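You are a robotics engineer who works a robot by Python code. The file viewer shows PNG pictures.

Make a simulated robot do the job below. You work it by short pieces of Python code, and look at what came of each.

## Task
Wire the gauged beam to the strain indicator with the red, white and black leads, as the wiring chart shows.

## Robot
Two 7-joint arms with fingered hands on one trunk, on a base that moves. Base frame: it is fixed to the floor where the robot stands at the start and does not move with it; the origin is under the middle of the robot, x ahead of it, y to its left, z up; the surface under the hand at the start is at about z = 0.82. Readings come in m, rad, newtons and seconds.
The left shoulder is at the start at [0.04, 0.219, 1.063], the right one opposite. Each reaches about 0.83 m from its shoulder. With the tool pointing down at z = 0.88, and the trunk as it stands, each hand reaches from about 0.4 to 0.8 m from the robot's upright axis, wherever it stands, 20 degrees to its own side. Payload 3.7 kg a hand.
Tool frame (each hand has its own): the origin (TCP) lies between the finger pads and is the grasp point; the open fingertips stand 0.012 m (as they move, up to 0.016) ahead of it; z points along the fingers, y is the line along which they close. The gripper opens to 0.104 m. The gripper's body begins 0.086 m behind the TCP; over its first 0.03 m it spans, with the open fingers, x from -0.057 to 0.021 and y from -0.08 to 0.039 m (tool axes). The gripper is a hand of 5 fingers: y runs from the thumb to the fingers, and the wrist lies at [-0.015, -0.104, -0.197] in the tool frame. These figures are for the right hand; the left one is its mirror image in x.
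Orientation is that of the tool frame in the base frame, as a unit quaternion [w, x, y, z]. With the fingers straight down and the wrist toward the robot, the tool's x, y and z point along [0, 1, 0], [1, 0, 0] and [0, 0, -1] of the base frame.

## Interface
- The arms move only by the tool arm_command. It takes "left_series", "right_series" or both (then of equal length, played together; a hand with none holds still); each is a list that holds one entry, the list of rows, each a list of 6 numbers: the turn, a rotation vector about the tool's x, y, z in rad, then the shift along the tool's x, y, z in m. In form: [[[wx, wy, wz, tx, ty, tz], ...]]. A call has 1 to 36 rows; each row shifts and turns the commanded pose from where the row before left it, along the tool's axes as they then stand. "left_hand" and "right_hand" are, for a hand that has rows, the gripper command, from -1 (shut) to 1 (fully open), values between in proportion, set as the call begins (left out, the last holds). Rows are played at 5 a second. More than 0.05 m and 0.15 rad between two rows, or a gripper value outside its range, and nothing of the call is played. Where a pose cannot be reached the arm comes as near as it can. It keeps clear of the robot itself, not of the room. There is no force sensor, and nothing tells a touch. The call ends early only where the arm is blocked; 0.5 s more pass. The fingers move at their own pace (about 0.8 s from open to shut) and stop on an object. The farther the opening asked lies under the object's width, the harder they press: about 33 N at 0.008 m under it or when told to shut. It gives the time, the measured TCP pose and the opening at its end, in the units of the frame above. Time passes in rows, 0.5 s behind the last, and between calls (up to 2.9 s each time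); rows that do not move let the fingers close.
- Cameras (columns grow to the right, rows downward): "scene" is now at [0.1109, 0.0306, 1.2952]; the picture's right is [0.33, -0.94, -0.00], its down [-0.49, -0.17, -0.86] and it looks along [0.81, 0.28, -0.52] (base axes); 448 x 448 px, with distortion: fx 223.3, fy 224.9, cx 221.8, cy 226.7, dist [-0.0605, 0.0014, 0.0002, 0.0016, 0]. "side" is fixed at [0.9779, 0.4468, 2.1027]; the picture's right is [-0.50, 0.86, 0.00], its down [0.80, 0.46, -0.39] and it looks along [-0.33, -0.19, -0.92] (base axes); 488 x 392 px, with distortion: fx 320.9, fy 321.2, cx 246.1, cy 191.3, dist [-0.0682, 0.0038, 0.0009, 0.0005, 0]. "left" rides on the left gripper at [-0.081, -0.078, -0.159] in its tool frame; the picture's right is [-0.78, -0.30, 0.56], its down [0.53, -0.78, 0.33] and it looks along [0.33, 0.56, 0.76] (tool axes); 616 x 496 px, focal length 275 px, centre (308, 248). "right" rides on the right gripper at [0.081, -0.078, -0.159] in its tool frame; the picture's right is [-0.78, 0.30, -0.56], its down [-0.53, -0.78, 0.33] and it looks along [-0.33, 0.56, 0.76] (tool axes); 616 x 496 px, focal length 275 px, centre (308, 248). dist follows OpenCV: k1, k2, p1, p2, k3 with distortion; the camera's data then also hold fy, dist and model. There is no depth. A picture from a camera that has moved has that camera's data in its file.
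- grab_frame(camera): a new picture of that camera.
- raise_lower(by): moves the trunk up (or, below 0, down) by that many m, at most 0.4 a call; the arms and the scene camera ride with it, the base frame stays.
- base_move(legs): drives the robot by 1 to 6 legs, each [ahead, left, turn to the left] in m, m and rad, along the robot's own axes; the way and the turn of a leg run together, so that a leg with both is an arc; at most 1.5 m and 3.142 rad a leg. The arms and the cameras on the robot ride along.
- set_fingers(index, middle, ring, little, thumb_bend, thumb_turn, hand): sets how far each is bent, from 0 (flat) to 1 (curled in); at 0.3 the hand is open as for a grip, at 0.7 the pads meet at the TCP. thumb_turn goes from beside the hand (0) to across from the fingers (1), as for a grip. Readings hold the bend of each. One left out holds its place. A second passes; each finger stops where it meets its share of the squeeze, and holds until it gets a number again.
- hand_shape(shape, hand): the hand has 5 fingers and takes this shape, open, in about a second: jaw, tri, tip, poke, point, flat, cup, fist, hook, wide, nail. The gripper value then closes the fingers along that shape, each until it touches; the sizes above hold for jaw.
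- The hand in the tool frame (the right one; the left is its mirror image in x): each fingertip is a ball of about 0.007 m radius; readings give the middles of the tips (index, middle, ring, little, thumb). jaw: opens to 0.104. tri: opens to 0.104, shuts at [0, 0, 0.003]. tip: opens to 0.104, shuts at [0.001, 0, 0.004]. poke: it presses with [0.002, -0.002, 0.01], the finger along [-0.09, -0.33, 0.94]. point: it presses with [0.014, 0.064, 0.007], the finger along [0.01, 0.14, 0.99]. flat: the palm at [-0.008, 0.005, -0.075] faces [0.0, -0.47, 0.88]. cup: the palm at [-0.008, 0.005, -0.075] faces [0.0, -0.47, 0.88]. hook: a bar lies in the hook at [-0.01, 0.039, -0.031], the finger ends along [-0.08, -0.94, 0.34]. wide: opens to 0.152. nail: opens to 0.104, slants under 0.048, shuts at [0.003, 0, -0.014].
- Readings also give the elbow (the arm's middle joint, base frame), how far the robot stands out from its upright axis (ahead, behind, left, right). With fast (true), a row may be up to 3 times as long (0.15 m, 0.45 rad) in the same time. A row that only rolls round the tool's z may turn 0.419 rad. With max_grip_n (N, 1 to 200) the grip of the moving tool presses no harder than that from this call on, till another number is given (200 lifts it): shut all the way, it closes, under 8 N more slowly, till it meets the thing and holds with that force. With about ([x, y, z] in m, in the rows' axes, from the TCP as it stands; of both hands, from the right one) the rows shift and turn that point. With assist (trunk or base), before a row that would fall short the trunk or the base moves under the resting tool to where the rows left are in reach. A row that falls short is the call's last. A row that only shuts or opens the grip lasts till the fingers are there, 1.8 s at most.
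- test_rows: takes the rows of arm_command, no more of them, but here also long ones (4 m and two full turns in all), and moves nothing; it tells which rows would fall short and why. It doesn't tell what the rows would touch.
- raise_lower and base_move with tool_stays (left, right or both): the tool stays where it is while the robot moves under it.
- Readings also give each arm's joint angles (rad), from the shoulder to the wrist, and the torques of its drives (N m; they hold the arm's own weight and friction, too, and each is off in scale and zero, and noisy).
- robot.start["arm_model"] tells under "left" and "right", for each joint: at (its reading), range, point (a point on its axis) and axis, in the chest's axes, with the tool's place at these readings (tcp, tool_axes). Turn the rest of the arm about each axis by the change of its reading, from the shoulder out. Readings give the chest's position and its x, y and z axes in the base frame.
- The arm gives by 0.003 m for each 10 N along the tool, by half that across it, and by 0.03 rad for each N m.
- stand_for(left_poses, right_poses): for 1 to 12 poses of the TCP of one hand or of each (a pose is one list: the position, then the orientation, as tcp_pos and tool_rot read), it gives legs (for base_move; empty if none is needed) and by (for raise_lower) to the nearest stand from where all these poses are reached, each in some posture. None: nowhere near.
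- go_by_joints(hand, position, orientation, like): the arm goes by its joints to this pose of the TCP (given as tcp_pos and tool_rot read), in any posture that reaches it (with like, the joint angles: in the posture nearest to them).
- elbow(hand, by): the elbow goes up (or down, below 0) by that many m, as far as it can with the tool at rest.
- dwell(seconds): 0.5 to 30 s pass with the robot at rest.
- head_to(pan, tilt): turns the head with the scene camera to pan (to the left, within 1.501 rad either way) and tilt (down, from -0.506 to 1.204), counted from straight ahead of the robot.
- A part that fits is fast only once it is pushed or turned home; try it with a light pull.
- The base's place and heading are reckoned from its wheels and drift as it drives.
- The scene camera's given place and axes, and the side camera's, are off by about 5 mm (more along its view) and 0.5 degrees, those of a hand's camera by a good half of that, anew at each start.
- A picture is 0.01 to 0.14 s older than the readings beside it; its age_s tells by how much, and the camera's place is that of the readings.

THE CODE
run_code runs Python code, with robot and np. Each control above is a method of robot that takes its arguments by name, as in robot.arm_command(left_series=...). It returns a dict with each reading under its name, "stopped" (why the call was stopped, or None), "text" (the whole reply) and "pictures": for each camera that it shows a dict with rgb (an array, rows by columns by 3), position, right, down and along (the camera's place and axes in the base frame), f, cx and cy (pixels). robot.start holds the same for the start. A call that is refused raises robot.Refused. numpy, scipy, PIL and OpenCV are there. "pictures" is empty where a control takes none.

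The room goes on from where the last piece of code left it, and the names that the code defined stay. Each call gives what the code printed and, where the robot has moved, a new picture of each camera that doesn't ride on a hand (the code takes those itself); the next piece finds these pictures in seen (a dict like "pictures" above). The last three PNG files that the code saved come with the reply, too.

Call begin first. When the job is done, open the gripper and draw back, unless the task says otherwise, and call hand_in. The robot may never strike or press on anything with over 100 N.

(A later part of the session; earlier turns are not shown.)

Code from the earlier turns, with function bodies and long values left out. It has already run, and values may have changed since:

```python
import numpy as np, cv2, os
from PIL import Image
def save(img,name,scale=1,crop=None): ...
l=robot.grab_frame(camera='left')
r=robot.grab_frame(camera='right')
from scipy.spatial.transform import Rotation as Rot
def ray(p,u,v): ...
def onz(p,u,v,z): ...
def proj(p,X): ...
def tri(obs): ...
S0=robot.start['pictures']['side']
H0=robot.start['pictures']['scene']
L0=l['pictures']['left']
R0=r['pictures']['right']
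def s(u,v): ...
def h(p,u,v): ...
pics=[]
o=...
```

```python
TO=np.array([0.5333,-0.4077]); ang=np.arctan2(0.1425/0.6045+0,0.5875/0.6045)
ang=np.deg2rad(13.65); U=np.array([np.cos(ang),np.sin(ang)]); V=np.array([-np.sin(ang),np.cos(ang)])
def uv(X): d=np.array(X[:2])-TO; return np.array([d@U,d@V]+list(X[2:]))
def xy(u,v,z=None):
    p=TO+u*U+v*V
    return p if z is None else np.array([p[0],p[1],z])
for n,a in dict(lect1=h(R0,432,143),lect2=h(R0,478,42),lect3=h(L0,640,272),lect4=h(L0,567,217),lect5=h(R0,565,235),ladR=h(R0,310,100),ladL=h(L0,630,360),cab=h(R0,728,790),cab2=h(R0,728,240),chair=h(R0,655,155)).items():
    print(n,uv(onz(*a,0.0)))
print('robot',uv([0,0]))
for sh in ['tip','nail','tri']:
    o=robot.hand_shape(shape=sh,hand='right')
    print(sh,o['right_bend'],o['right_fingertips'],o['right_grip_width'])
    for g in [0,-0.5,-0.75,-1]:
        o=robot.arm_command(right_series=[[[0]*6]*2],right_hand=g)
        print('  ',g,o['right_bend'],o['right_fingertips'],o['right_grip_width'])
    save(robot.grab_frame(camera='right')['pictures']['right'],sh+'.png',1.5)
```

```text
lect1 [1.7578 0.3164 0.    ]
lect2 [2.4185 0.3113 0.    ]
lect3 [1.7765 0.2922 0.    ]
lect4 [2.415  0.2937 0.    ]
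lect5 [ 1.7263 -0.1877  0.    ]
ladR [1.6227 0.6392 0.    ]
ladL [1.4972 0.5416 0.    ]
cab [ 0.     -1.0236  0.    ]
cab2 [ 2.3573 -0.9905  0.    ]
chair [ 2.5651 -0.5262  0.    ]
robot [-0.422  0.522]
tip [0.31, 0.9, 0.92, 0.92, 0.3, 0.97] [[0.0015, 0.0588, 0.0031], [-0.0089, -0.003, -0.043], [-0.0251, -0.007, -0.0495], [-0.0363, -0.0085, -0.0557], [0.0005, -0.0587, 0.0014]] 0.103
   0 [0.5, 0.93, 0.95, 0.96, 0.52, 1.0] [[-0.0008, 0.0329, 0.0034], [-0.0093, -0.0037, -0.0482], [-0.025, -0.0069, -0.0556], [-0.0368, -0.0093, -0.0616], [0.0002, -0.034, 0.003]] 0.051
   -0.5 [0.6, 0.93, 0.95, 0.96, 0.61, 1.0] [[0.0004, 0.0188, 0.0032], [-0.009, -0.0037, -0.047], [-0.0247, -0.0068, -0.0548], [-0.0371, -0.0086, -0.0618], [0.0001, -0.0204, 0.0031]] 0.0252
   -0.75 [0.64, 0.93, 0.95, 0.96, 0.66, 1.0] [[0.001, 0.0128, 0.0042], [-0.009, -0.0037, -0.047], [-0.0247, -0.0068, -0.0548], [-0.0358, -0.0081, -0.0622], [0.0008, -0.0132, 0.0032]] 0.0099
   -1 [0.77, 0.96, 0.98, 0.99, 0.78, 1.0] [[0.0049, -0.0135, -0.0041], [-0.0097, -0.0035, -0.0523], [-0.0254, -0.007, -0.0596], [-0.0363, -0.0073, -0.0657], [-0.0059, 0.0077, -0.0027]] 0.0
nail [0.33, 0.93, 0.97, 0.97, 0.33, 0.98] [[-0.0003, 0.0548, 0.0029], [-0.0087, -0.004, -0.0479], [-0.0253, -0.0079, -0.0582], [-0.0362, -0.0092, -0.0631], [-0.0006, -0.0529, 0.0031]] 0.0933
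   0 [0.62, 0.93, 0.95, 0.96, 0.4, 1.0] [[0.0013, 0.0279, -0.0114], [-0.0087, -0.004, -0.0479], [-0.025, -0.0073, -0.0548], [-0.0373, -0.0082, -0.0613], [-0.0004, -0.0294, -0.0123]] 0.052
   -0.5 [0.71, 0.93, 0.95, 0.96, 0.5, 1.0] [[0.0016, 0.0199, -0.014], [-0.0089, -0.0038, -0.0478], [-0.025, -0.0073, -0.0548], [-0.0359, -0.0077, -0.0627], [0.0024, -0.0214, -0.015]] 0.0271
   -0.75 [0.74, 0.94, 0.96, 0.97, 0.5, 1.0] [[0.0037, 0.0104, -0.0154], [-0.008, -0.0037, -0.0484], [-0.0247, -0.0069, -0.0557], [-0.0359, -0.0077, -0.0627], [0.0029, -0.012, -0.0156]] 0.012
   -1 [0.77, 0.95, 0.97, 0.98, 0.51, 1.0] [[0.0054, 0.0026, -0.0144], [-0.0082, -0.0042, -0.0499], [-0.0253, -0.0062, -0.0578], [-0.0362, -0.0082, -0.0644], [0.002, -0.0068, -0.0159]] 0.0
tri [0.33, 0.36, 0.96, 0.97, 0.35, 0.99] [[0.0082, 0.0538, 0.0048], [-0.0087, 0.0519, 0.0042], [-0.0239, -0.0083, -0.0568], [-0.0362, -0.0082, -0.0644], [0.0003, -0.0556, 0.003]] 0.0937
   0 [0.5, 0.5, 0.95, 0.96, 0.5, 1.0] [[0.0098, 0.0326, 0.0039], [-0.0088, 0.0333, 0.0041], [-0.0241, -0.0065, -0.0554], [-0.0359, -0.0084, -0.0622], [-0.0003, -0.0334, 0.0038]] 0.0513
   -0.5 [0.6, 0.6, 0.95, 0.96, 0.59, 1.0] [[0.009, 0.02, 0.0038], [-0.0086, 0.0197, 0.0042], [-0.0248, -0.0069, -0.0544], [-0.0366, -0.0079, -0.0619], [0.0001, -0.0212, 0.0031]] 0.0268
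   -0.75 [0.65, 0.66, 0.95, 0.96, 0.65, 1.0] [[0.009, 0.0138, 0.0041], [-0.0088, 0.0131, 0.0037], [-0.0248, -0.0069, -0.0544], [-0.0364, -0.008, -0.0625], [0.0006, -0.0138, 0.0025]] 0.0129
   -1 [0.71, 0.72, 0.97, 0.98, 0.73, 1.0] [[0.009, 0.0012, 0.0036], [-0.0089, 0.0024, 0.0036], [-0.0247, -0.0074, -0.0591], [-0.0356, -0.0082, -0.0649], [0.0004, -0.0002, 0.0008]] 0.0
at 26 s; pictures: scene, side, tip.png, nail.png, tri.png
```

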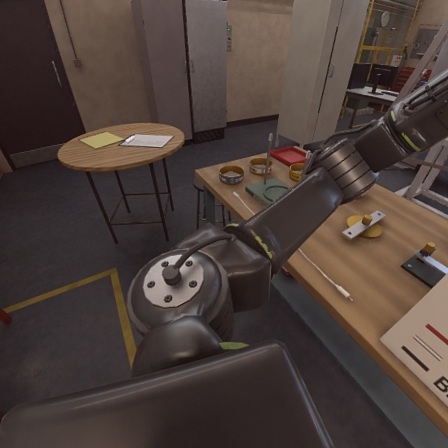

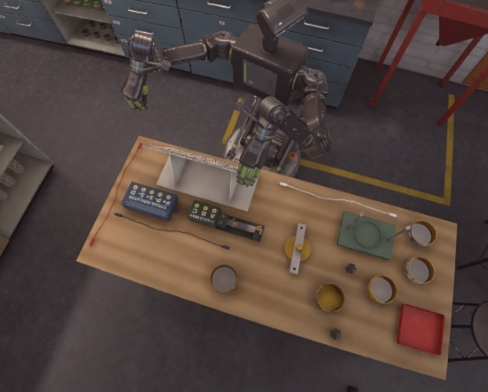

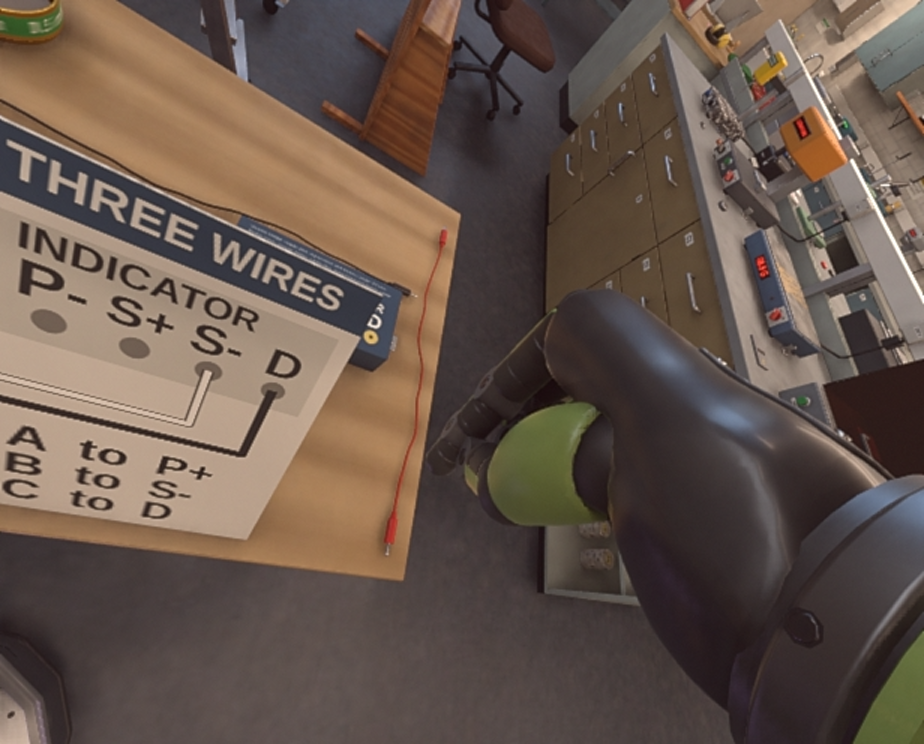

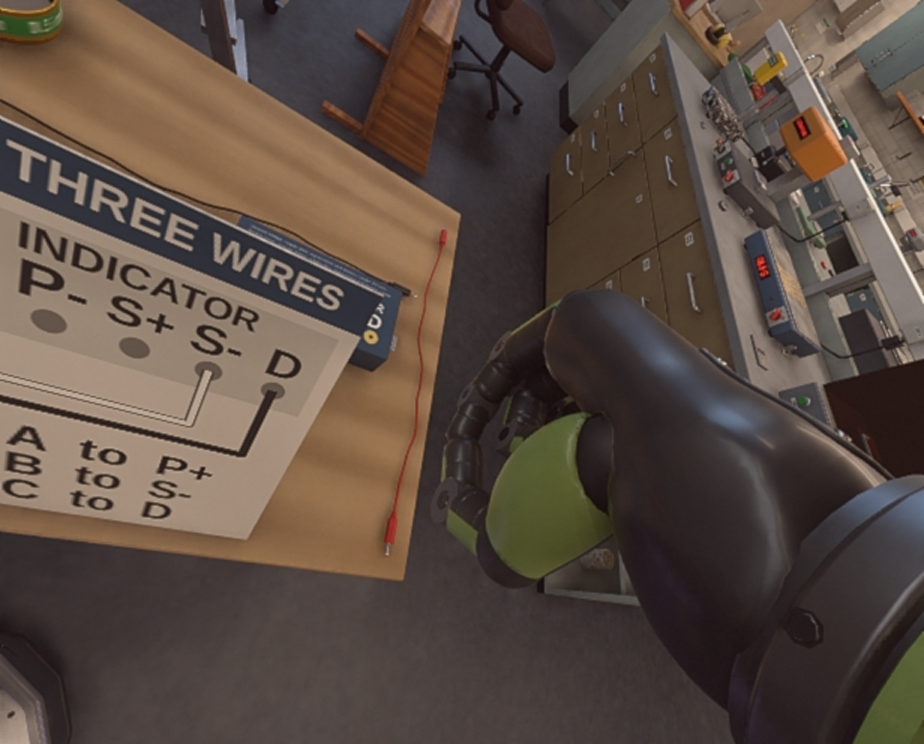

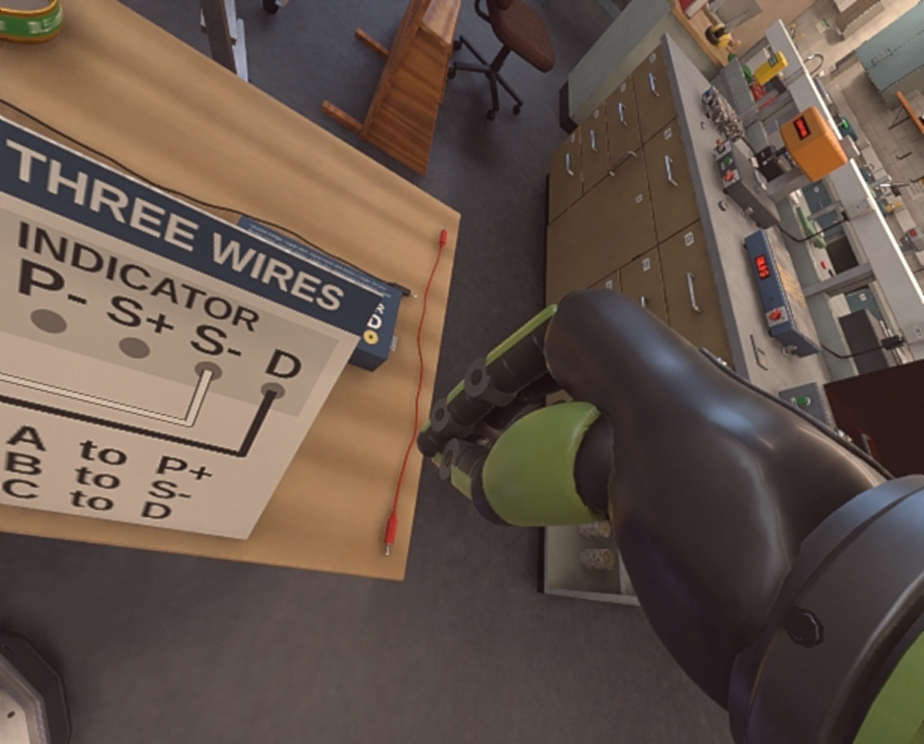

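```python
ST={}
def upd(o):
    for k,v in o.items():
        if k not in('pictures','text'): ST[k]=v
    if o.get('stopped'): print('STOPPED:',o['stopped'])
    return o
upd(o)
def q2R(q): return Rot.from_quat([q[1],q[2],q[3],q[0]]).as_matrix()
def R2q(R):
    q=Rot.from_matrix(R).as_quat(); return [q[3],q[0],q[1],q[2]]
def pose(hd): return np.array(ST[hd+'_tcp_pos'],float), q2R(ST[hd+'_tool_rot'])
def rows_between(p0,R0_,p1,R1,step=0.03,astep=0.1,n=None):
    w=Rot.from_matrix(R0_.T@R1).as_rotvec()
    if n is None: n=int(max(1,np.ceil(np.linalg.norm(p1-p0)/step),np.ceil(np.linalg.norm(w)/astep)))
    rows=[];R=R0_.copy()
    for i in range(n):
        rows.append([float(a) for a in list(w/n)+list(R.T@(p1-p0)/n)])
        R=R@Rot.from_rotvec(w/n).as_matrix()
    return rows
def play(hd,rows,grip=None,**kw):
    o=None
    for i in range(0,len(rows),36):
        a={hd+'_series':[rows[i:i+36]]}
        if grip is not None: a[hd+'_hand']=grip
        o=upd(robot.arm_command(**a,**kw))
        if o.get('stopped'): break
    return o
def move(hd,p,R=None,step=0.03,astep=0.1,grip=None,quiet=False,**kw):
    p0,R0_=pose(hd); p=np.array(p,float)
    if R is None: R=R0_
    o=play(hd,rows_between(p0,R0_,p,R,step,astep),grip,**kw)
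    p1,R1=pose(hd)
    if not quiet: print(hd,'at',p1,'err mm',np.round((p1-p)*1000,1),'deg',np.round(np.rad2deg(Rot.from_matrix(R1@R.T).as_rotvec()),1),'w',ST[hd+'_grip_width'])
    return o
def test(hd,p,R,**kw):
    p0,R0_=pose(hd)
    o=robot.test_rows(**{hd+'_series':[rows_between(p0,R0_,np.array(p,float),R,n=kw.get('n',12))]})
    return o['text']
def cam(c): return robot.grab_frame(camera=c)['pictures'][c]
AM=robot.start['arm_model']
def fk(hd,q,allp=False):
    m=AM[hd]; R=np.eye(3); t=np.zeros(3); pts=[]
    for i in range(7):
        a=np.array(m['axis'][i]); a=a/np.linalg.norm(a); c=np.array(m['point'][i])
        pts.append(R@c+t)
        Ri=Rot.from_rotvec(a*(q[i]-m['at'][i])).as_matrix()
        t=t+R@(c-Ri@c); R=R@Ri
    p=R@np.array(m['tcp'])+t; Rt=R@np.array(m['tool_axes']).T
    return (p,Rt,pts) if allp else (p,Rt)
def chest(): return np.array(ST['chest position']),np.array(ST['chest axes']).T
c,C=chest()
for hd in ['left','right']:
    p,R=fk(hd,ST[hd+'_joint angles']); print(c+C@p,pose(hd)[0])
o=upd(robot.hand_shape(shape='tip',hand='right'))
o=upd(robot.hand_shape(shape='tip',hand='left'))
o=upd(robot.raise_lower(by=0.15))
o=upd(robot.head_to(pan=0,tilt=0.8))
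def drive_to(x,y,th):
    x0,y0,t0=ST['robot x, y, heading']
    d=np.array([x-x0,y-y0]); dt=(th-t0+np.pi)%(2*np.pi)-np.pi
    legs=[]
    if abs(dt)>0.004: legs.append([0,0,float(dt)])
    t1=t0+dt
    a=d@[np.cos(t1),np.sin(t1)]; b=d@[-np.sin(t1),np.cos(t1)]
    if np.hypot(a,b)>0.003: legs.append([float(a),float(b),0])
    o=upd(robot.base_move(legs=legs)); print('base',ST['robot x, y, heading']); return o
o=drive_to(*xy(-0.45,0.98),ang)
print(o['text'])
```

```text
[0.542  0.2058 1.1444] [0.5437 0.2065 1.1437]
[ 0.5299 -0.2459  1.1606] [ 0.5326 -0.2448  1.1583]
base [-0.1244, 0.428, 0.224]
time: 36.4
left_tcp_pos: [0.3598, 0.7531, 1.2942]
left_tool_rot: [-0.001, 0.624, 0.781, 0.0]
left_grip_width: 0.0976
left_shape: tip
left_bend: [0.31, 0.93, 0.95, 0.96, 0.3, 0.97]
left_fingertips: [[0.0006, 0.0584, 0.0019], [0.009, -0.0042, -0.047], [0.0247, -0.0066, -0.0549], [0.0366, -0.0085, -0.0614], [0.0007, -0.0601, 0.0026]]
left_joint angles: [1.686, 0.499, -0.716, 1.442, 0.977, -2.014, 0.599]
left_joint torques: [14.73, 0.01, 4.74, 1.67, -0.33, 0.58, -0.03]
left_elbow: [0.1083, 0.8542, 1.2635]
right_tcp_pos: [0.4475, 0.3102, 1.3088]
right_tool_rot: [-0.001, 0.624, 0.781, 0.0]
right_grip_width: 0.0947
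right_shape: tip
right_bend: [0.31, 0.93, 0.95, 0.96, 0.32, 0.97]
right_fingertips: [[0.0, 0.057, 0.0019], [-0.0081, -0.0038, -0.0467], [-0.0251, -0.007, -0.0563], [-0.0357, -0.0079, -0.0622], [-0.0009, -0.0605, 0.0027]]
right_joint angles: [1.731, 0.592, -0.726, 1.438, 1.049, -2.019, 0.553]
right_joint torques: [18.98, -0.94, 2.81, 1.51, -0.52, 0.76, 0.06]
right_elbow: [0.2569, 0.1244, 1.2727]
trunk travel left (down, up): [-0.45, 0.021]
robot x, y, heading: [-0.1244, 0.428, 0.224]
stands out: [0.612, 0.305, 0.436, 0.466]
chest position: [-0.123, 0.4314, 1.2125]
chest axes: [[0.9752, 0.2214, -0.0034], [-0.2214, 0.9752, 0.0019], [0.0037, -0.0011, 1.0]]
head pan, tilt: [0.002, 0.798]
at 36 s; pictures: scene, side
```

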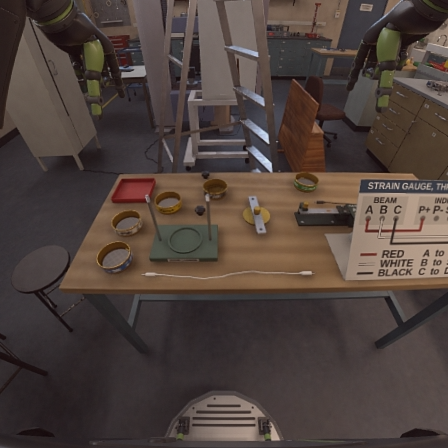

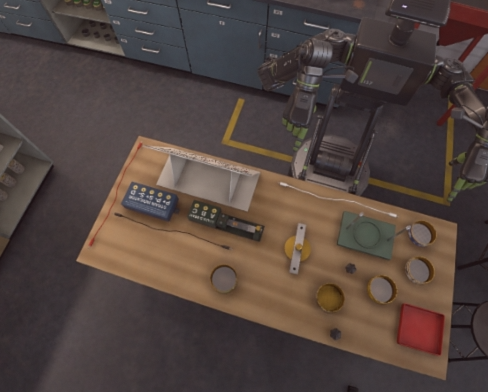

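```python
from scipy.optimize import least_squares
UZ=np.array([0,0,1.]); U3=np.array([U[0],U[1],0]); V3=np.array([V[0],V[1],0])
def frame(y,z):
    z=np.array(z,float); z/=np.linalg.norm(z); y=np.array(y,float); y=y-z*(y@z); y/=np.linalg.norm(y)
    return np.column_stack([np.cross(y,z),y,z])
def ik(hd,p,R,q0=None,ch=None,w=0.01):
    c,C=ch if ch is not None else chest()
    pc=C.T@(np.array(p)-c); Rc=C.T@R
    rng=np.array(AM[hd]['range']); 
    q0=np.array(ST[hd+'_joint angles'] if q0 is None else q0,float); q0=np.clip(q0,rng[:,0]+.02,rng[:,1]-.02)
    mid=rng.mean(1); half=(rng[:,1]-rng[:,0])/2
    def f(q,w):
        pp,RR=fk(hd,q); return np.r_[(pp-pc)*5,Rot.from_matrix(RR@Rc.T).as_rotvec(),w*((q-mid)/half)**3,w*.3*(q-q0)]
    s_=least_squares(f,q0,bounds=(rng[:,0]+.01,rng[:,1]-.01),args=(w,))
    e=f(s_.x,w); pts=[c+C@a for a in fk(hd,s_.x,True)[2]]
    return s_.x,np.linalg.norm(e[:3])/5,np.linalg.norm(e[3:6]),pts
Rd=frame(U3,-UZ)
pw=np.array([0.4007,0.2986,0.82])
print(ik('right',pw+[0,0,0.06],Rd)[:3])
Rt=frame(U3,-V3-UZ); print(ik('right',pw,Rt))
print(test('right',pw+[0,0,0.07],Rd))
o=move('right',pw+[0,0,0.25]+0.02*V3,Rd)
o=move('right',pw+[0,0,0.06]+0.02*V3,Rd)
print(ST['right_joint angles'],uv(ST['right_elbow']),ST['chest position'])
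W1=cam('right'); save(W1,'a.png',2)
u,v=proj(W1,pw+[0,0,0.006]).astype(int); save(W1,'b.png',8,(u-60,v-60,u+60,v+60)); print(u,v)
```

```text
(array([ 0.8026,  1.0031, -1.0829,  1.9824,  0.6164, -1.1584,  0.9842]), np.float64(4.447494604678704e-06), np.float64(2.7133291422829766e-05))
(array([ 0.5822,  0.5019, -1.0747,  1.7248, -0.2281, -1.7134,  0.6123]), np.float64(9.627425547007705e-06), np.float64(5.745252497724829e-05), [array([-0.0531,  0.2929,  1.2128]), array([-0.038 ,  0.2261,  1.2127]), array([0.0168, 0.1917, 1.1428]), array([0.1535, 0.1294, 0.9782]), array([0.199 , 0.2127, 0.9655]), array([0.2688, 0.3992, 0.9701]), array([0.3084, 0.3768, 0.9391])])
every row is in reach
right fingertips at the last pose, as now bent (base frame): [[0.456, 0.313, 0.888], [0.398, 0.29, 0.937], [0.398, 0.274, 0.946], [0.4, 0.263, 0.952], [0.341, 0.286, 0.888]]
right at [0.3941 0.3203 1.073 ] err mm [-1.9  2.3  3. ] deg [-0.2 -0.   0.2] w 0.0947
right at [0.3949 0.3167 0.8808] err mm [-1.1 -1.3  0.8] deg [-0.1  0.1 -0. ] w 0.0947
[0.913, 0.988, -1.229, 2.004, 0.599, -1.166, 1.08] [-0.2548  0.4953  1.1006] [-0.1231, 0.4326, 1.213]
289 320
at 43 s; pictures: scene, side, a.png, b.png
```

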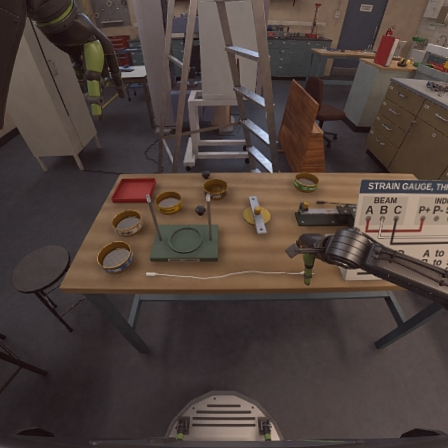

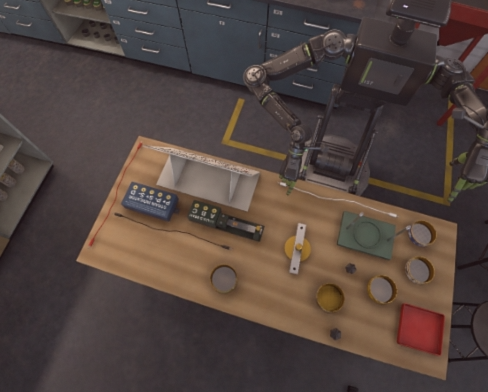

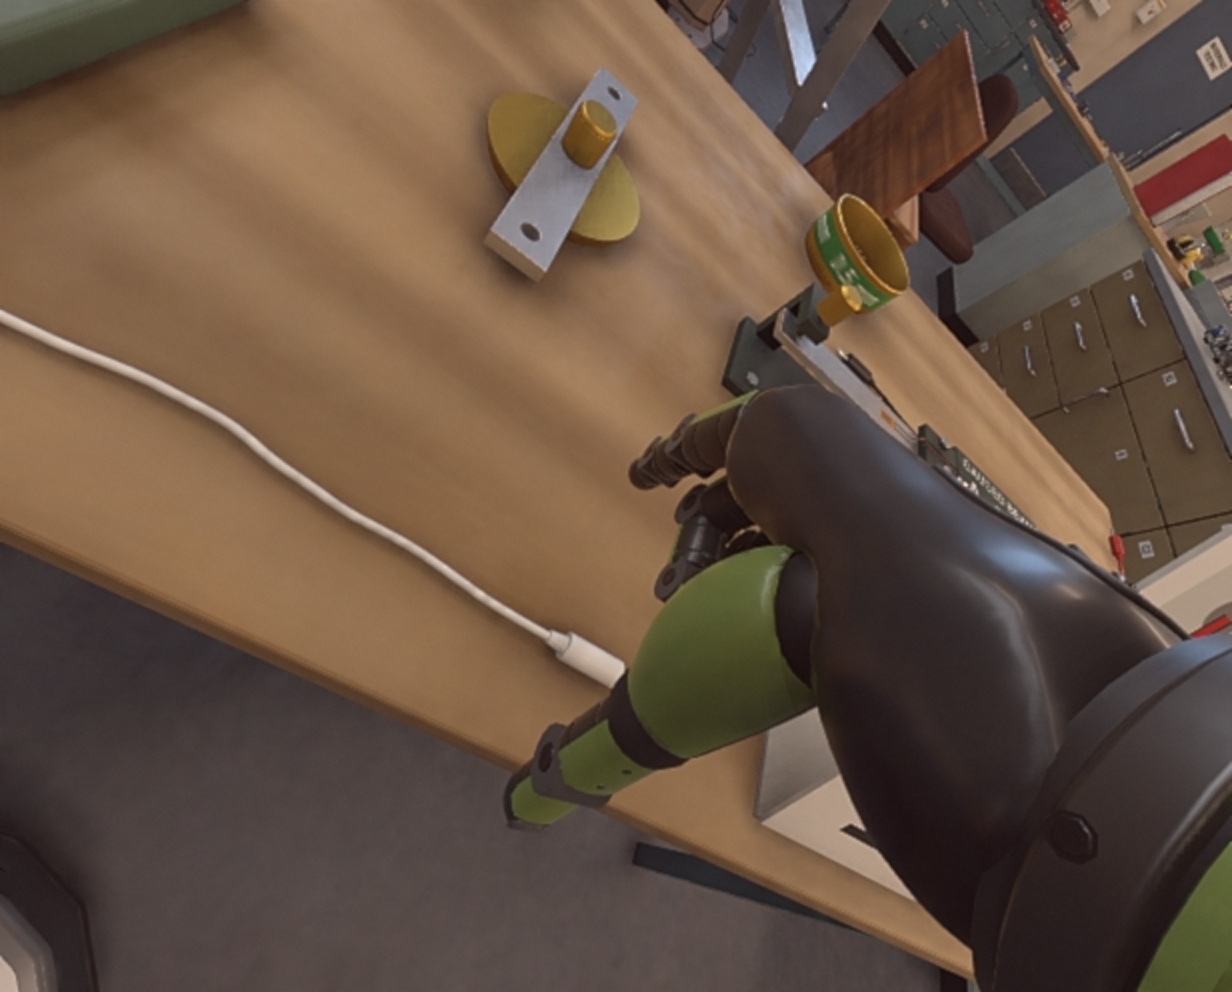

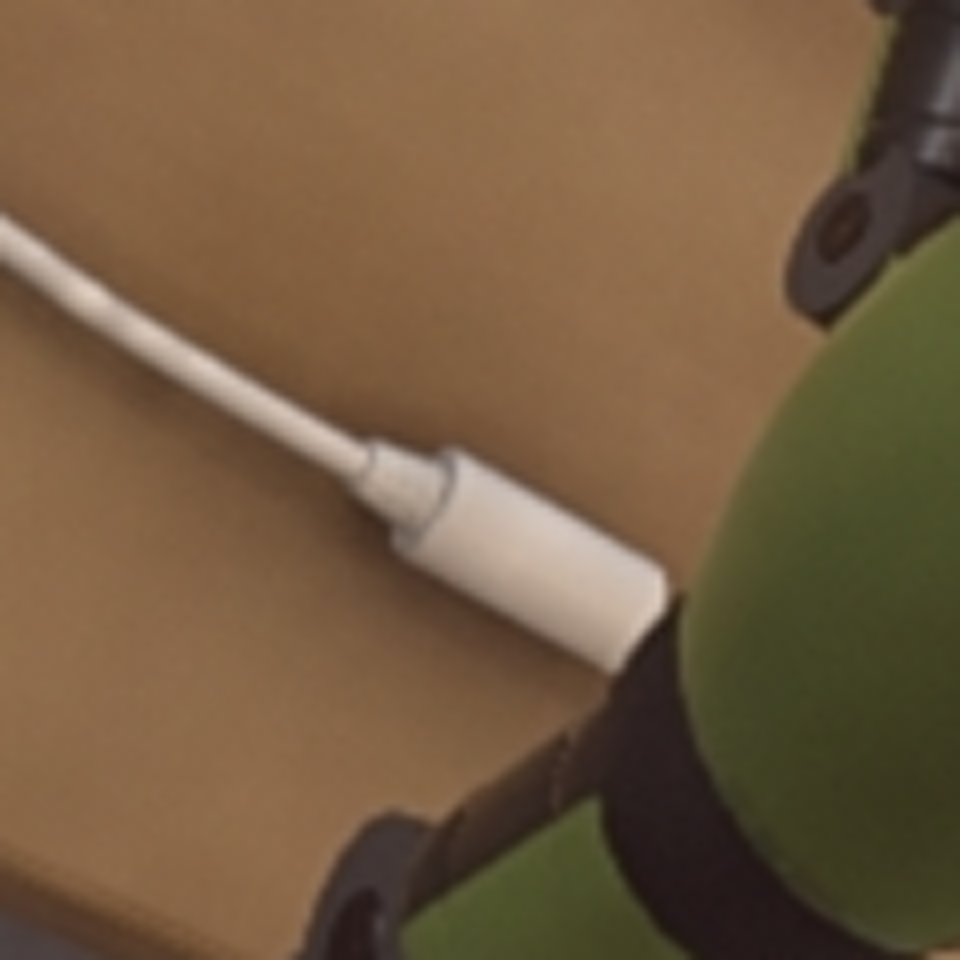

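```python
def zoom(p,X,name=None,r=50,sc=8,marks=()):
    u,v=np.round(proj(p,X)).astype(int) if len(X)==3 else X
    Hh,Ww=p['rgb'].shape[:2]
    x0=int(np.clip(u-r,0,Ww-2*r)); y0=int(np.clip(v-r,0,Hh-2*r))
    img=cv2.resize(p['rgb'][y0:y0+2*r,x0:x0+2*r],None,fx=sc,fy=sc,interpolation=cv2.INTER_CUBIC).copy()
    for m in marks:
        a=proj(p,m) if len(m)==3 else np.array(m,float)
        a=((a-[x0,y0]+.5)*sc-.5).round().astype(int); cv2.drawMarker(img,(int(a[0]),int(a[1])),(0,255,255),cv2.MARKER_CROSS,10,1)
    if name: Image.fromarray(img).save(name); print(name,'origin',x0,y0,'scale',sc)
    p['_z']=(x0,y0,sc)
    return img
def zp(p,u,v):
    x0,y0,sc=p['_z']; return (p,x0+(u+.5)/sc-.5,y0+(v+.5)/sc-.5)
o=move('right',pw+[0,0,0.04]-0.03*V3,Rd)
W2=cam('right'); zoom(W2,pw,'a.png')
o=move('right',pw+[0,0,0.05]-0.03*V3,Rt)
o=move('right',pw+[0,0,0.035]-0.04*V3,Rt)
W3=cam('right'); zoom(W3,pw,'b.png'); save(W3,'c.png',2)
print(ST['right_joint angles'],uv(ST['right_elbow']),ST['chest position'])
```

```text
right at [0.409  0.2686 0.8572] err mm [ 1.2 -0.8 -2.8] deg [-0.1  0.1 -0. ] w 0.0947
a.png origin 196 238 scale 8
right at [0.4074 0.2727 0.8693] err mm [-0.4  3.3 -0.7] deg [ 0.1 -0.4  0. ] w 0.0947
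right at [0.4094 0.2576 0.8531] err mm [-0.7 -2.1 -1.9] deg [0.1 0.4 0.1] w 0.0947
b.png origin 192 205 scale 8
[0.965, 0.733, -1.497, 1.85, 0.133, -1.717, 0.883] [-0.2017  0.5524  1.07  ] [-0.1235, 0.4328, 1.2121]
at 49 s; pictures: scene, side, a.png, b.png, c.png
```

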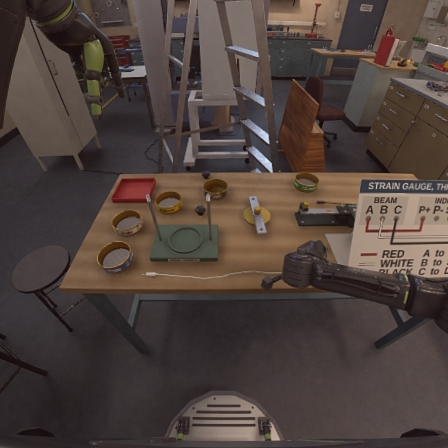

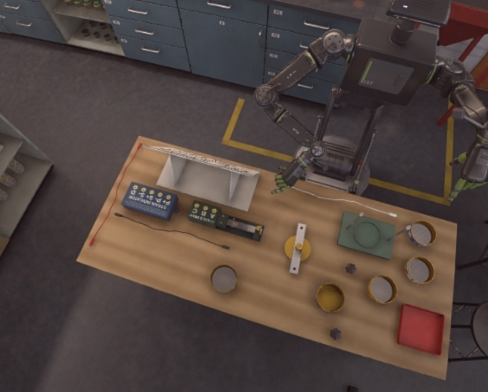

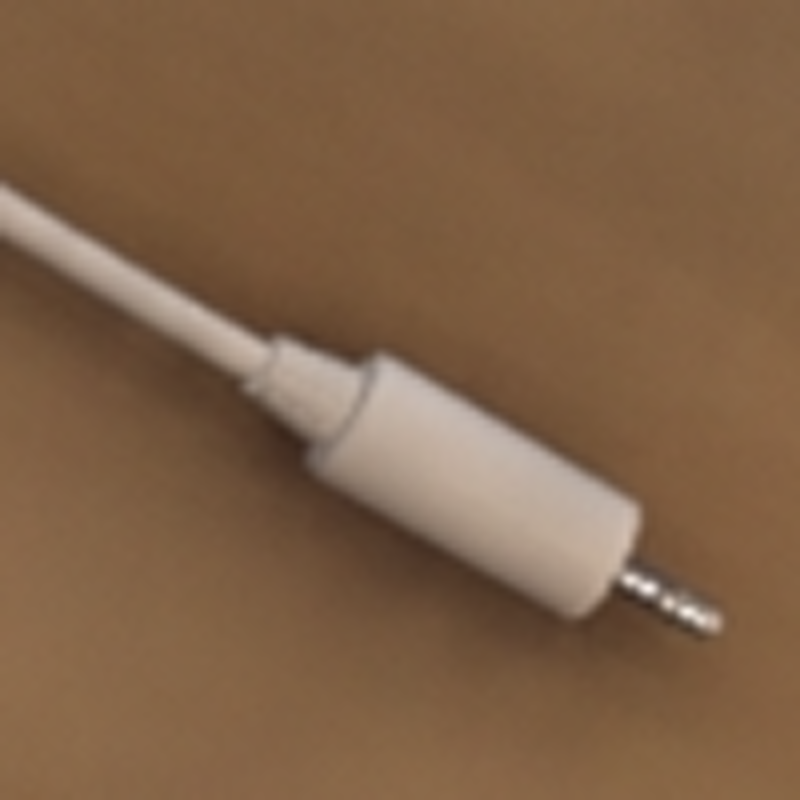

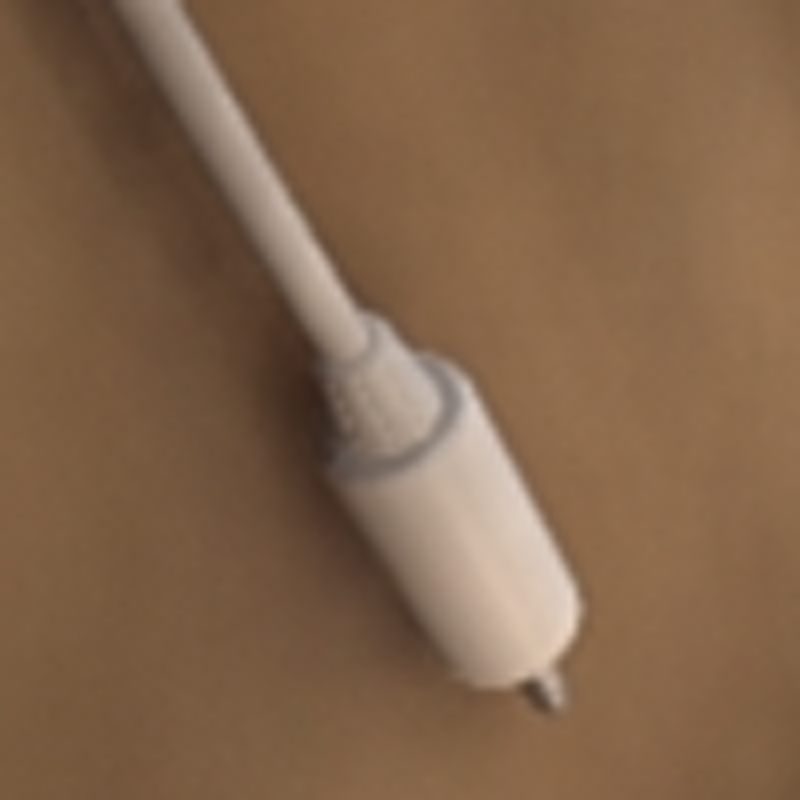

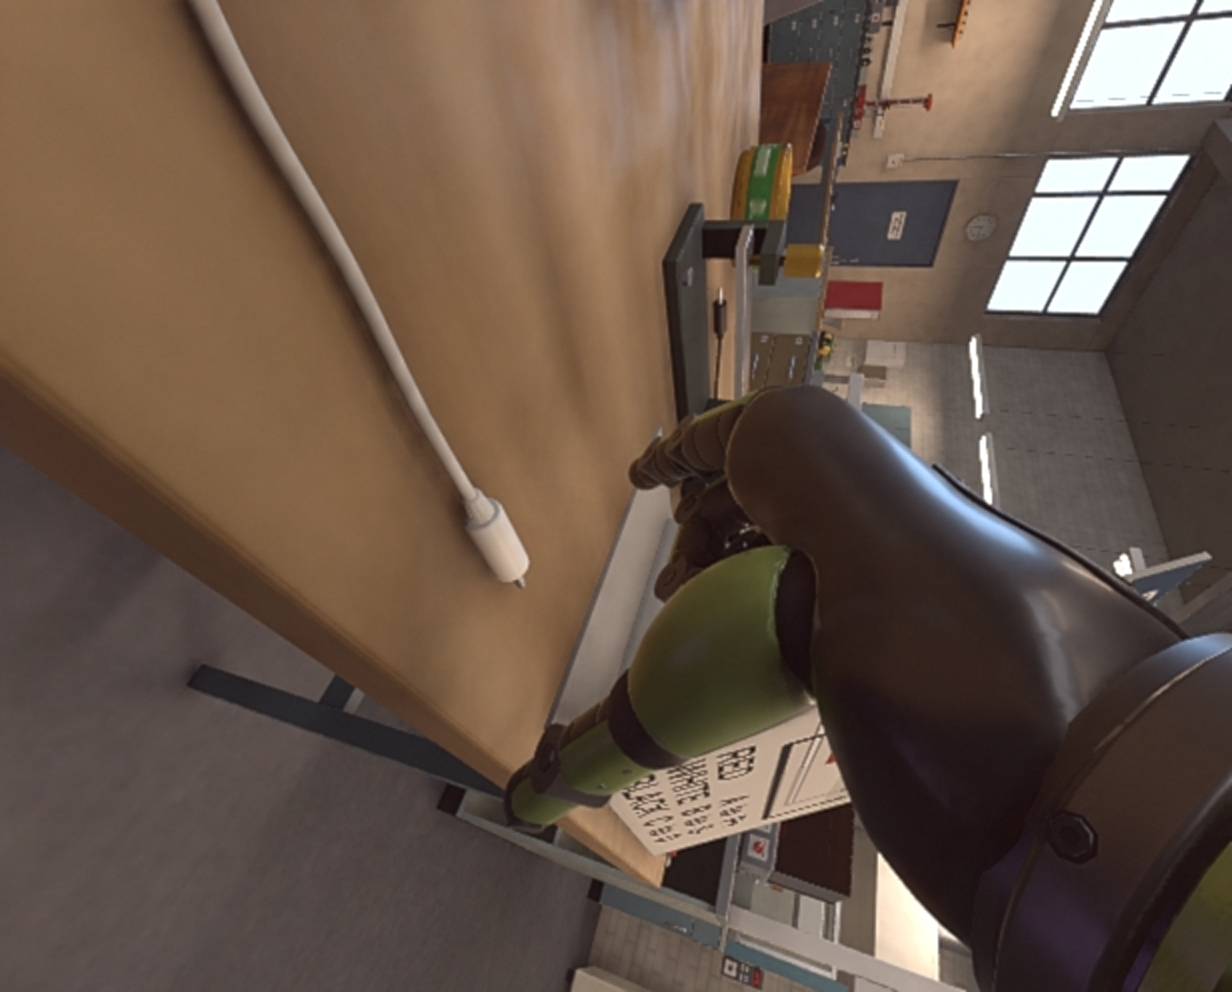

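```python
W1['_z']=(229,260,8)
tip=tri([zp(W2,722,628),zp(W3,553,703)]); print('tip',tip)
boot=tri([zp(W1,358,468),zp(W2,260,362),zp(W3,345,343)]); print('boot end',boot)
rear=tri([zp(W1,425,500),zp(W2,345,408),zp(W3,396,424)]); print('rear',rear)
front=tri([zp(W2,606,566),zp(W3,521,632)]); print('front',front)
print('lens',[np.linalg.norm(a[0]-b[0]) for a,b in[(boot,rear),(rear,front),(front,tip)]])
d=np.linalg.norm(rear[0]-W2['position']); print('dia',np.hypot(383-307,352-465)/8/275.4*((rear[0]-W2['position'])@W2['along']))
for i in range(4):
    o=play('right',[[0]*6]); print(ST['right_tcp_pos'],ST['right_tool_rot'],ST['chest position'],cam('right')['position'])
for dz in [0.002,0.002,-0.002,-0.002]:
    p0,R0_=pose('right'); o=play('right',[[0,0,0]+list(R0_.T@[0,0,dz])]); print(dz,ST['right_tcp_pos'],ST['right_tool_rot'],ST['chest position'])
```

```text
tip (array([0.4051, 0.2607, 0.8228]), [array([-0. ,  0.1]), array([ 0.1, -0.1])])
boot end (array([0.393 , 0.3113, 0.8235]), [array([-0.8,  0.1]), array([0.7, 0.3]), array([ 0.6, -0.4])])
rear (array([0.3948, 0.303 , 0.8245]), [array([-0.6,  0.7]), array([0.6, 0.2]), array([ 0.7, -1.1])])
front (array([0.4006, 0.2747, 0.8251]), [array([ 0., -0.]), array([-0.,  0.])])
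lens [np.float64(0.008584076826471615), np.float64(0.028846598613552942), np.float64(0.014942102996189843)]
dia 0.012457769360967945
[0.4093, 0.2581, 0.8535] [0.298, 0.569, 0.728, -0.237] [-0.1236, 0.4332, 1.2121] [0.2941 0.4043 0.9104]
[0.4093, 0.2581, 0.8535] [0.298, 0.569, 0.728, -0.237] [-0.1236, 0.4332, 1.2121] [0.2941 0.4043 0.9104]
[0.4093, 0.2581, 0.8535] [0.298, 0.569, 0.728, -0.237] [-0.1236, 0.4332, 1.2121] [0.2941 0.4043 0.9104]
[0.4093, 0.2581, 0.8535] [0.298, 0.569, 0.728, -0.237] [-0.1236, 0.4332, 1.2121] [0.2941 0.4043 0.9104]
0.002 [0.4113, 0.2576, 0.8558] [0.298, 0.569, 0.728, -0.237] [-0.1236, 0.4332, 1.2121]
0.002 [0.4105, 0.2598, 0.8584] [0.298, 0.569, 0.728, -0.237] [-0.1236, 0.4333, 1.2121]
-0.002 [0.411, 0.2572, 0.8563] [0.298, 0.569, 0.728, -0.237] [-0.1236, 0.4332, 1.2121]
-0.002 [0.4098, 0.258, 0.8545] [0.298, 0.571, 0.728, -0.236] [-0.1236, 0.4332, 1.2121]
at 54 s; pictures: scene, side
```

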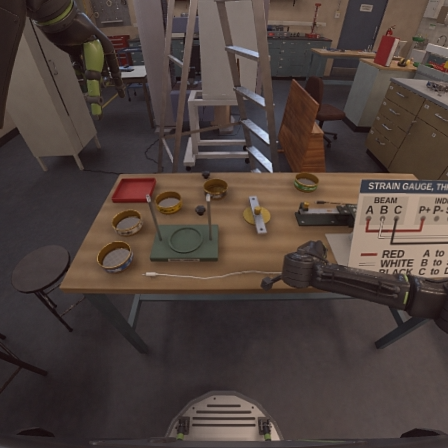

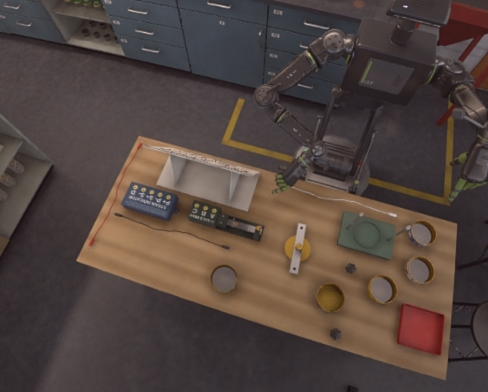

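```python
CMD={}
def sync(hd): CMD[hd]=pose(hd)
def mv(hd,p=None,R=None,d=None,step=0.03,astep=0.1,grip=None,quiet=False,n=None,**kw):
    p0,R0_=CMD[hd]
    p=p0.copy() if p is None else np.array(p,float)
    if d is not None: p=p+np.array(d,float)
    if R is None: R=R0_
    o=play(hd,rows_between(p0,R0_,p,R,step,astep,n),grip,**kw)
    CMD[hd]=(p,R)
    p1,R1=pose(hd); e=(p1-p)*1000; ea=np.rad2deg(Rot.from_matrix(R1@R.T).as_rotvec())
    if not quiet or o.get('stopped'): print(hd,'cmd',p,'err mm',np.round(e,1),'deg',np.round(ea,1),'w',ST[hd+'_grip_width'])
    if o.get('stopped'): sync(hd)
    return o
def tips(hd): 
    return np.array(ST[hd+'_fingertips'])
def tipsW(hd,cmd=False):
    p,R=CMD[hd] if cmd else pose(hd); return p+tips(hd)@R.T
sync('left'); CMD['right']=(np.array([0.4100,0.2581,0.8540]),pose('right')[1])
o=mv('right',R=Rt,grip=-0.45)
P=cam('right'); p,R=pose('right'); print('cam in tool',R.T@(P['position']-p))
print(tips('right'))
T=tipsW('right'); zoom(P,p,'a.png',r=60,marks=[T[0],T[4],p])
axis=(front[0]-rear[0]); axis=(tip[0]-boot[0]); axis[2]=0; axis/=np.linalg.norm(axis); print(axis,-V3)
g=rear[0]+0.009*axis
Rg=frame(np.cross(UZ,axis),axis-UZ)
o=mv('right',np.array([g[0],g[1],0.85])-Rg@[0,0,0.003],Rg)
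P=cam('right');p,R=pose('right'); print('cam in tool',R.T@(P['position']-p))
T=tipsW('right'); zoom(P,p,'b.png',r=60,marks=[T[0],T[4],rear[0],g,tip[0]])
```

```text
right cmd [0.41   0.2581 0.854 ] err mm [ 0.8 -0.9  0.8] deg [-0.3 -0.1 -0.4] w 0.0615
cam in tool [ 0.0806 -0.0793 -0.1596]
[[ 0.0002  0.0308  0.0041]
 [-0.0081 -0.0038 -0.0467]
 [-0.0251 -0.007  -0.0563]
 [-0.0357 -0.0079 -0.0622]
 [ 0.0003 -0.0434  0.0024]]
a.png origin 244 238 scale 8
[ 0.2333 -0.9724  0.    ] [ 0.236  -0.9718 -0.    ]
right cmd [0.3964 0.2963 0.8521] err mm [ 0.7 -0.3  1.3] deg [-0.2  0.1 -0.1] w 0.0272
cam in tool [ 0.0817 -0.0761 -0.1588]
b.png origin 245 242 scale 8
at 58 s; pictures: scene, side, a.png, b.png
```

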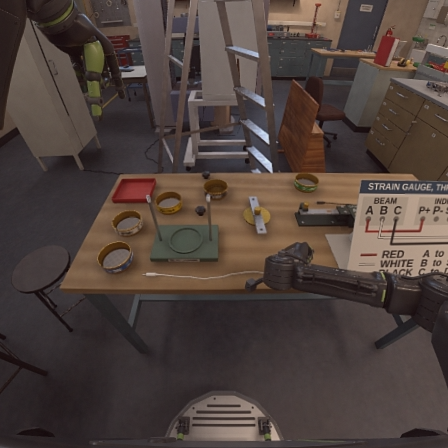

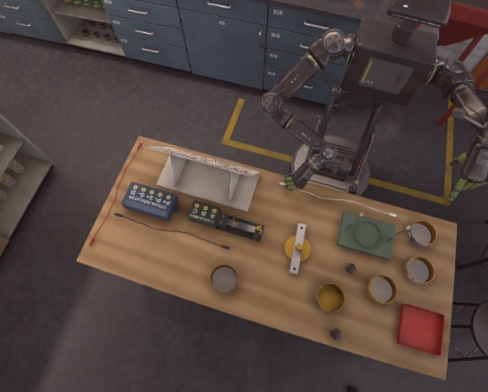

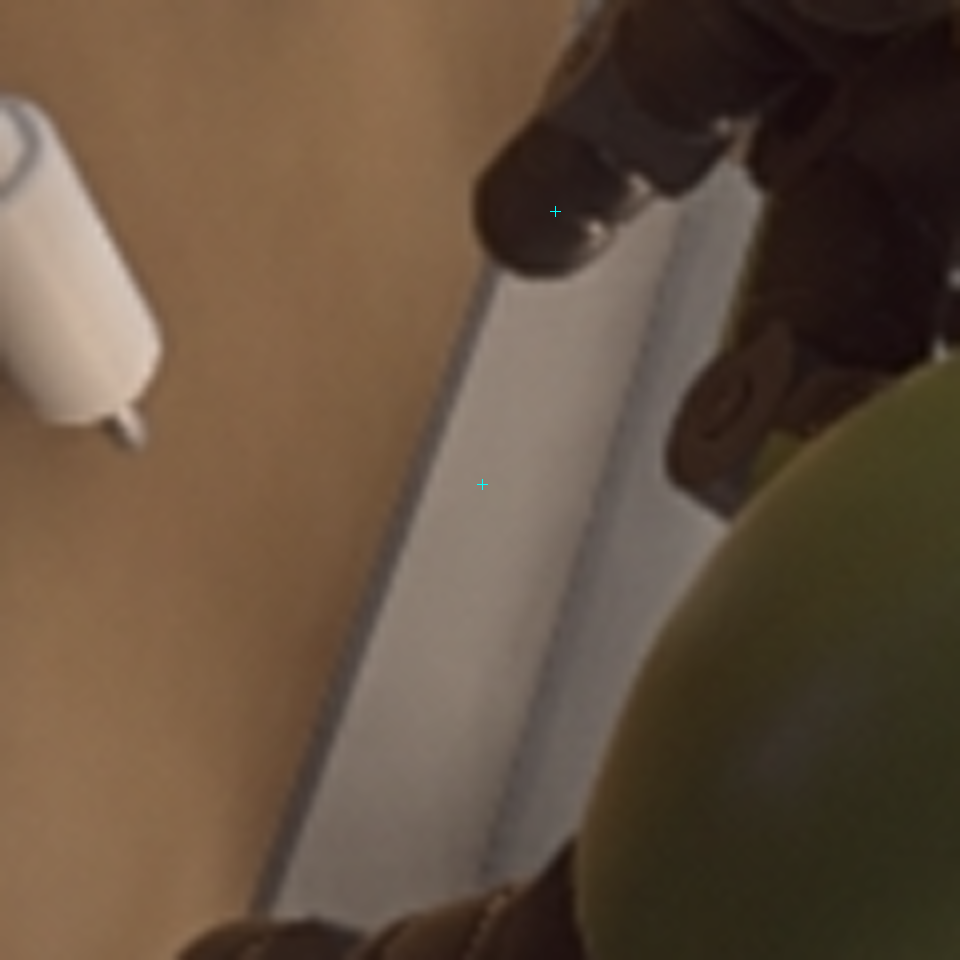

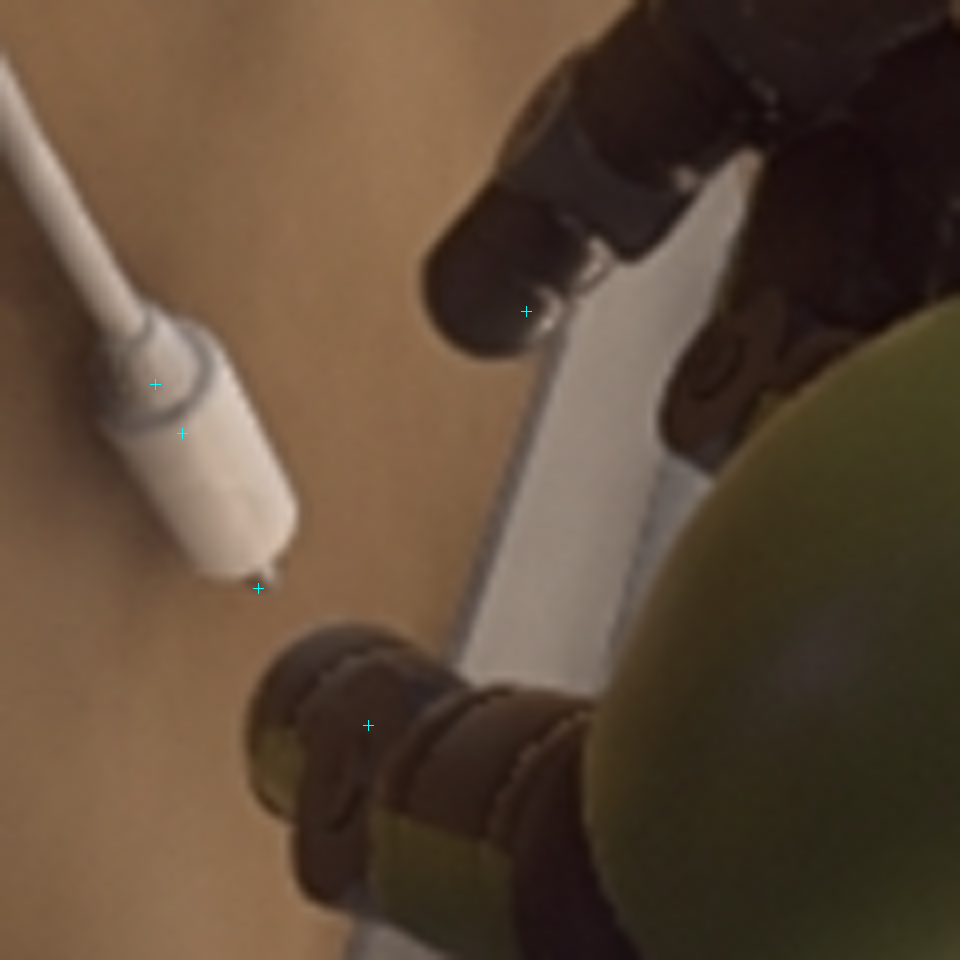

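```python
MOUNT={}
def camR(P): return np.column_stack([P['right'],P['down'],P['along']])
for hd in ['left','right']:
    P=robot.start['pictures'][hd]; 
    Rn=np.array([[-0.78,0.30,-0.56],[-0.53,-0.78,0.33],[-0.33,0.56,0.76]]).T
    print(hd,q2R(robot.start[hd+'_tool_rot']).T@camR(P))
Rm=q2R(robot.start['right_tool_rot']).T@camR(robot.start['pictures']['right'])
u_,_,vt=np.linalg.svd(Rm); Rm=u_@vt
MOUNT['right']=(np.array([0.081,-0.078,-0.159]),Rm)
Mx=np.diag([-1,1,1.]); MOUNT['left']=(np.array([-0.081,-0.078,-0.159]),Mx@Rm@Mx)
def cpose(hd,P=None):
    P=cam(hd) if P is None else P
    u_,_,vt=np.linalg.svd(camR(P)); R=(u_@vt)@MOUNT[hd][1].T
    return P['position']-R@MOUNT[hd][0],R
def rep(hd,P=None):
    p,R=cpose(hd,P); pc,Rc=CMD[hd]
    print('   cam-derived err',np.round((p-pc)*1000,1),np.round(np.rad2deg(Rot.from_matrix(R@Rc.T).as_rotvec()),2),'tips',np.round(tips(hd)[[0,4]]*1000,1).tolist(),'bend',ST[hd+'_bend'],'tq',ST[hd+'_joint torques'][:4])
rep('right')
ims=[]
for z in [0.838,0.832,0.829,0.827,0.825]:
    mv('right',np.array([g[0],g[1],z])-Rg@[0,0,0.003],step=0.006); P=cam('right'); rep('right',P)
    ims.append(zoom(P,(302,302),r=45,sc=5))
Image.fromarray(np.vstack([np.hstack(ims[:3]),np.hstack(ims[2:])])).save('a.png')
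```

```text
left [[-0.776   0.5342  0.3353]
 [-0.2937 -0.7766  0.5574]
 [ 0.5581  0.334   0.7595]]
right [[-0.7764 -0.5335 -0.3355]
 [ 0.2949 -0.7781  0.5547]
 [-0.557   0.3317  0.7614]]
   cam-derived err [2.8 0.7 0.5] [-0.16  0.11  0.04] tips [[-0.7, 19.4, 3.9], [0.9, -22.0, 3.4]] bend [0.6, 0.93, 0.95, 0.96, 0.58, 1.0] tq [14.66, 1.42, 3.75, 2.63]
right cmd [0.3964 0.2963 0.8401] err mm [0.8 0.6 1.9] deg [-0.2  0.  -0.2] w 0.0292
   cam-derived err [ 0.6 -0.2  1. ] [-0.15  0.15 -0.05] tips [[-1.0, 21.4, 4.1], [0.4, -23.0, 2.7]] bend [0.59, 0.93, 0.95, 0.96, 0.59, 1.0] tq [14.93, 1.76, 3.09, 3.31]
right cmd [0.3964 0.2963 0.8341] err mm [0.5 0.2 1.5] deg [-0.1 -0.  -0.1] w 0.0292
   cam-derived err [0.8 0.9 0.2] [-0.16  0.08  0.01] tips [[-1.0, 21.4, 4.1], [0.4, -23.0, 2.7]] bend [0.59, 0.93, 0.95, 0.96, 0.59, 1.0] tq [14.98, 1.09, 3.56, 3.27]
right cmd [0.3964 0.2963 0.8311] err mm [-0.1  0.9  1.2] deg [-0.1  0.  -0.1] w 0.0292
   cam-derived err [1.1 0.5 1.1] [-0.08  0.15  0.01] tips [[-1.0, 21.4, 4.1], [0.4, -23.0, 2.7]] bend [0.59, 0.93, 0.95, 0.96, 0.59, 1.0] tq [14.9, 0.96, 3.39, 2.67]
right cmd [0.3964 0.2963 0.8291] err mm [-0.2  0.3  1. ] deg [-0.2  0.  -0.2] w 0.0292
   cam-derived err [0.  2.1 1.9] [-0.16  0.02 -0.13] tips [[-1.0, 21.4, 4.1], [0.4, -23.0, 2.7]] bend [0.59, 0.93, 0.95, 0.96, 0.59, 1.0] tq [13.61, 1.4, 3.59, 2.42]
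right cmd [0.3964 0.2963 0.8271] err mm [-0.2  0.7  2.5] deg [-0.2 -0.1 -0.2] w 0.0289
   cam-derived err [1.1 0.3 2.2] [-0.13  0.05 -0.11] tips [[-1.0, 21.4, 4.1], [-1.2, -23.0, 2.9]] bend [0.59, 0.93, 0.95, 0.96, 0.59, 1.0] tq [12.23, 0.34, 2.97, 2.22]
at 63 s; pictures: scene, side, a.png
```

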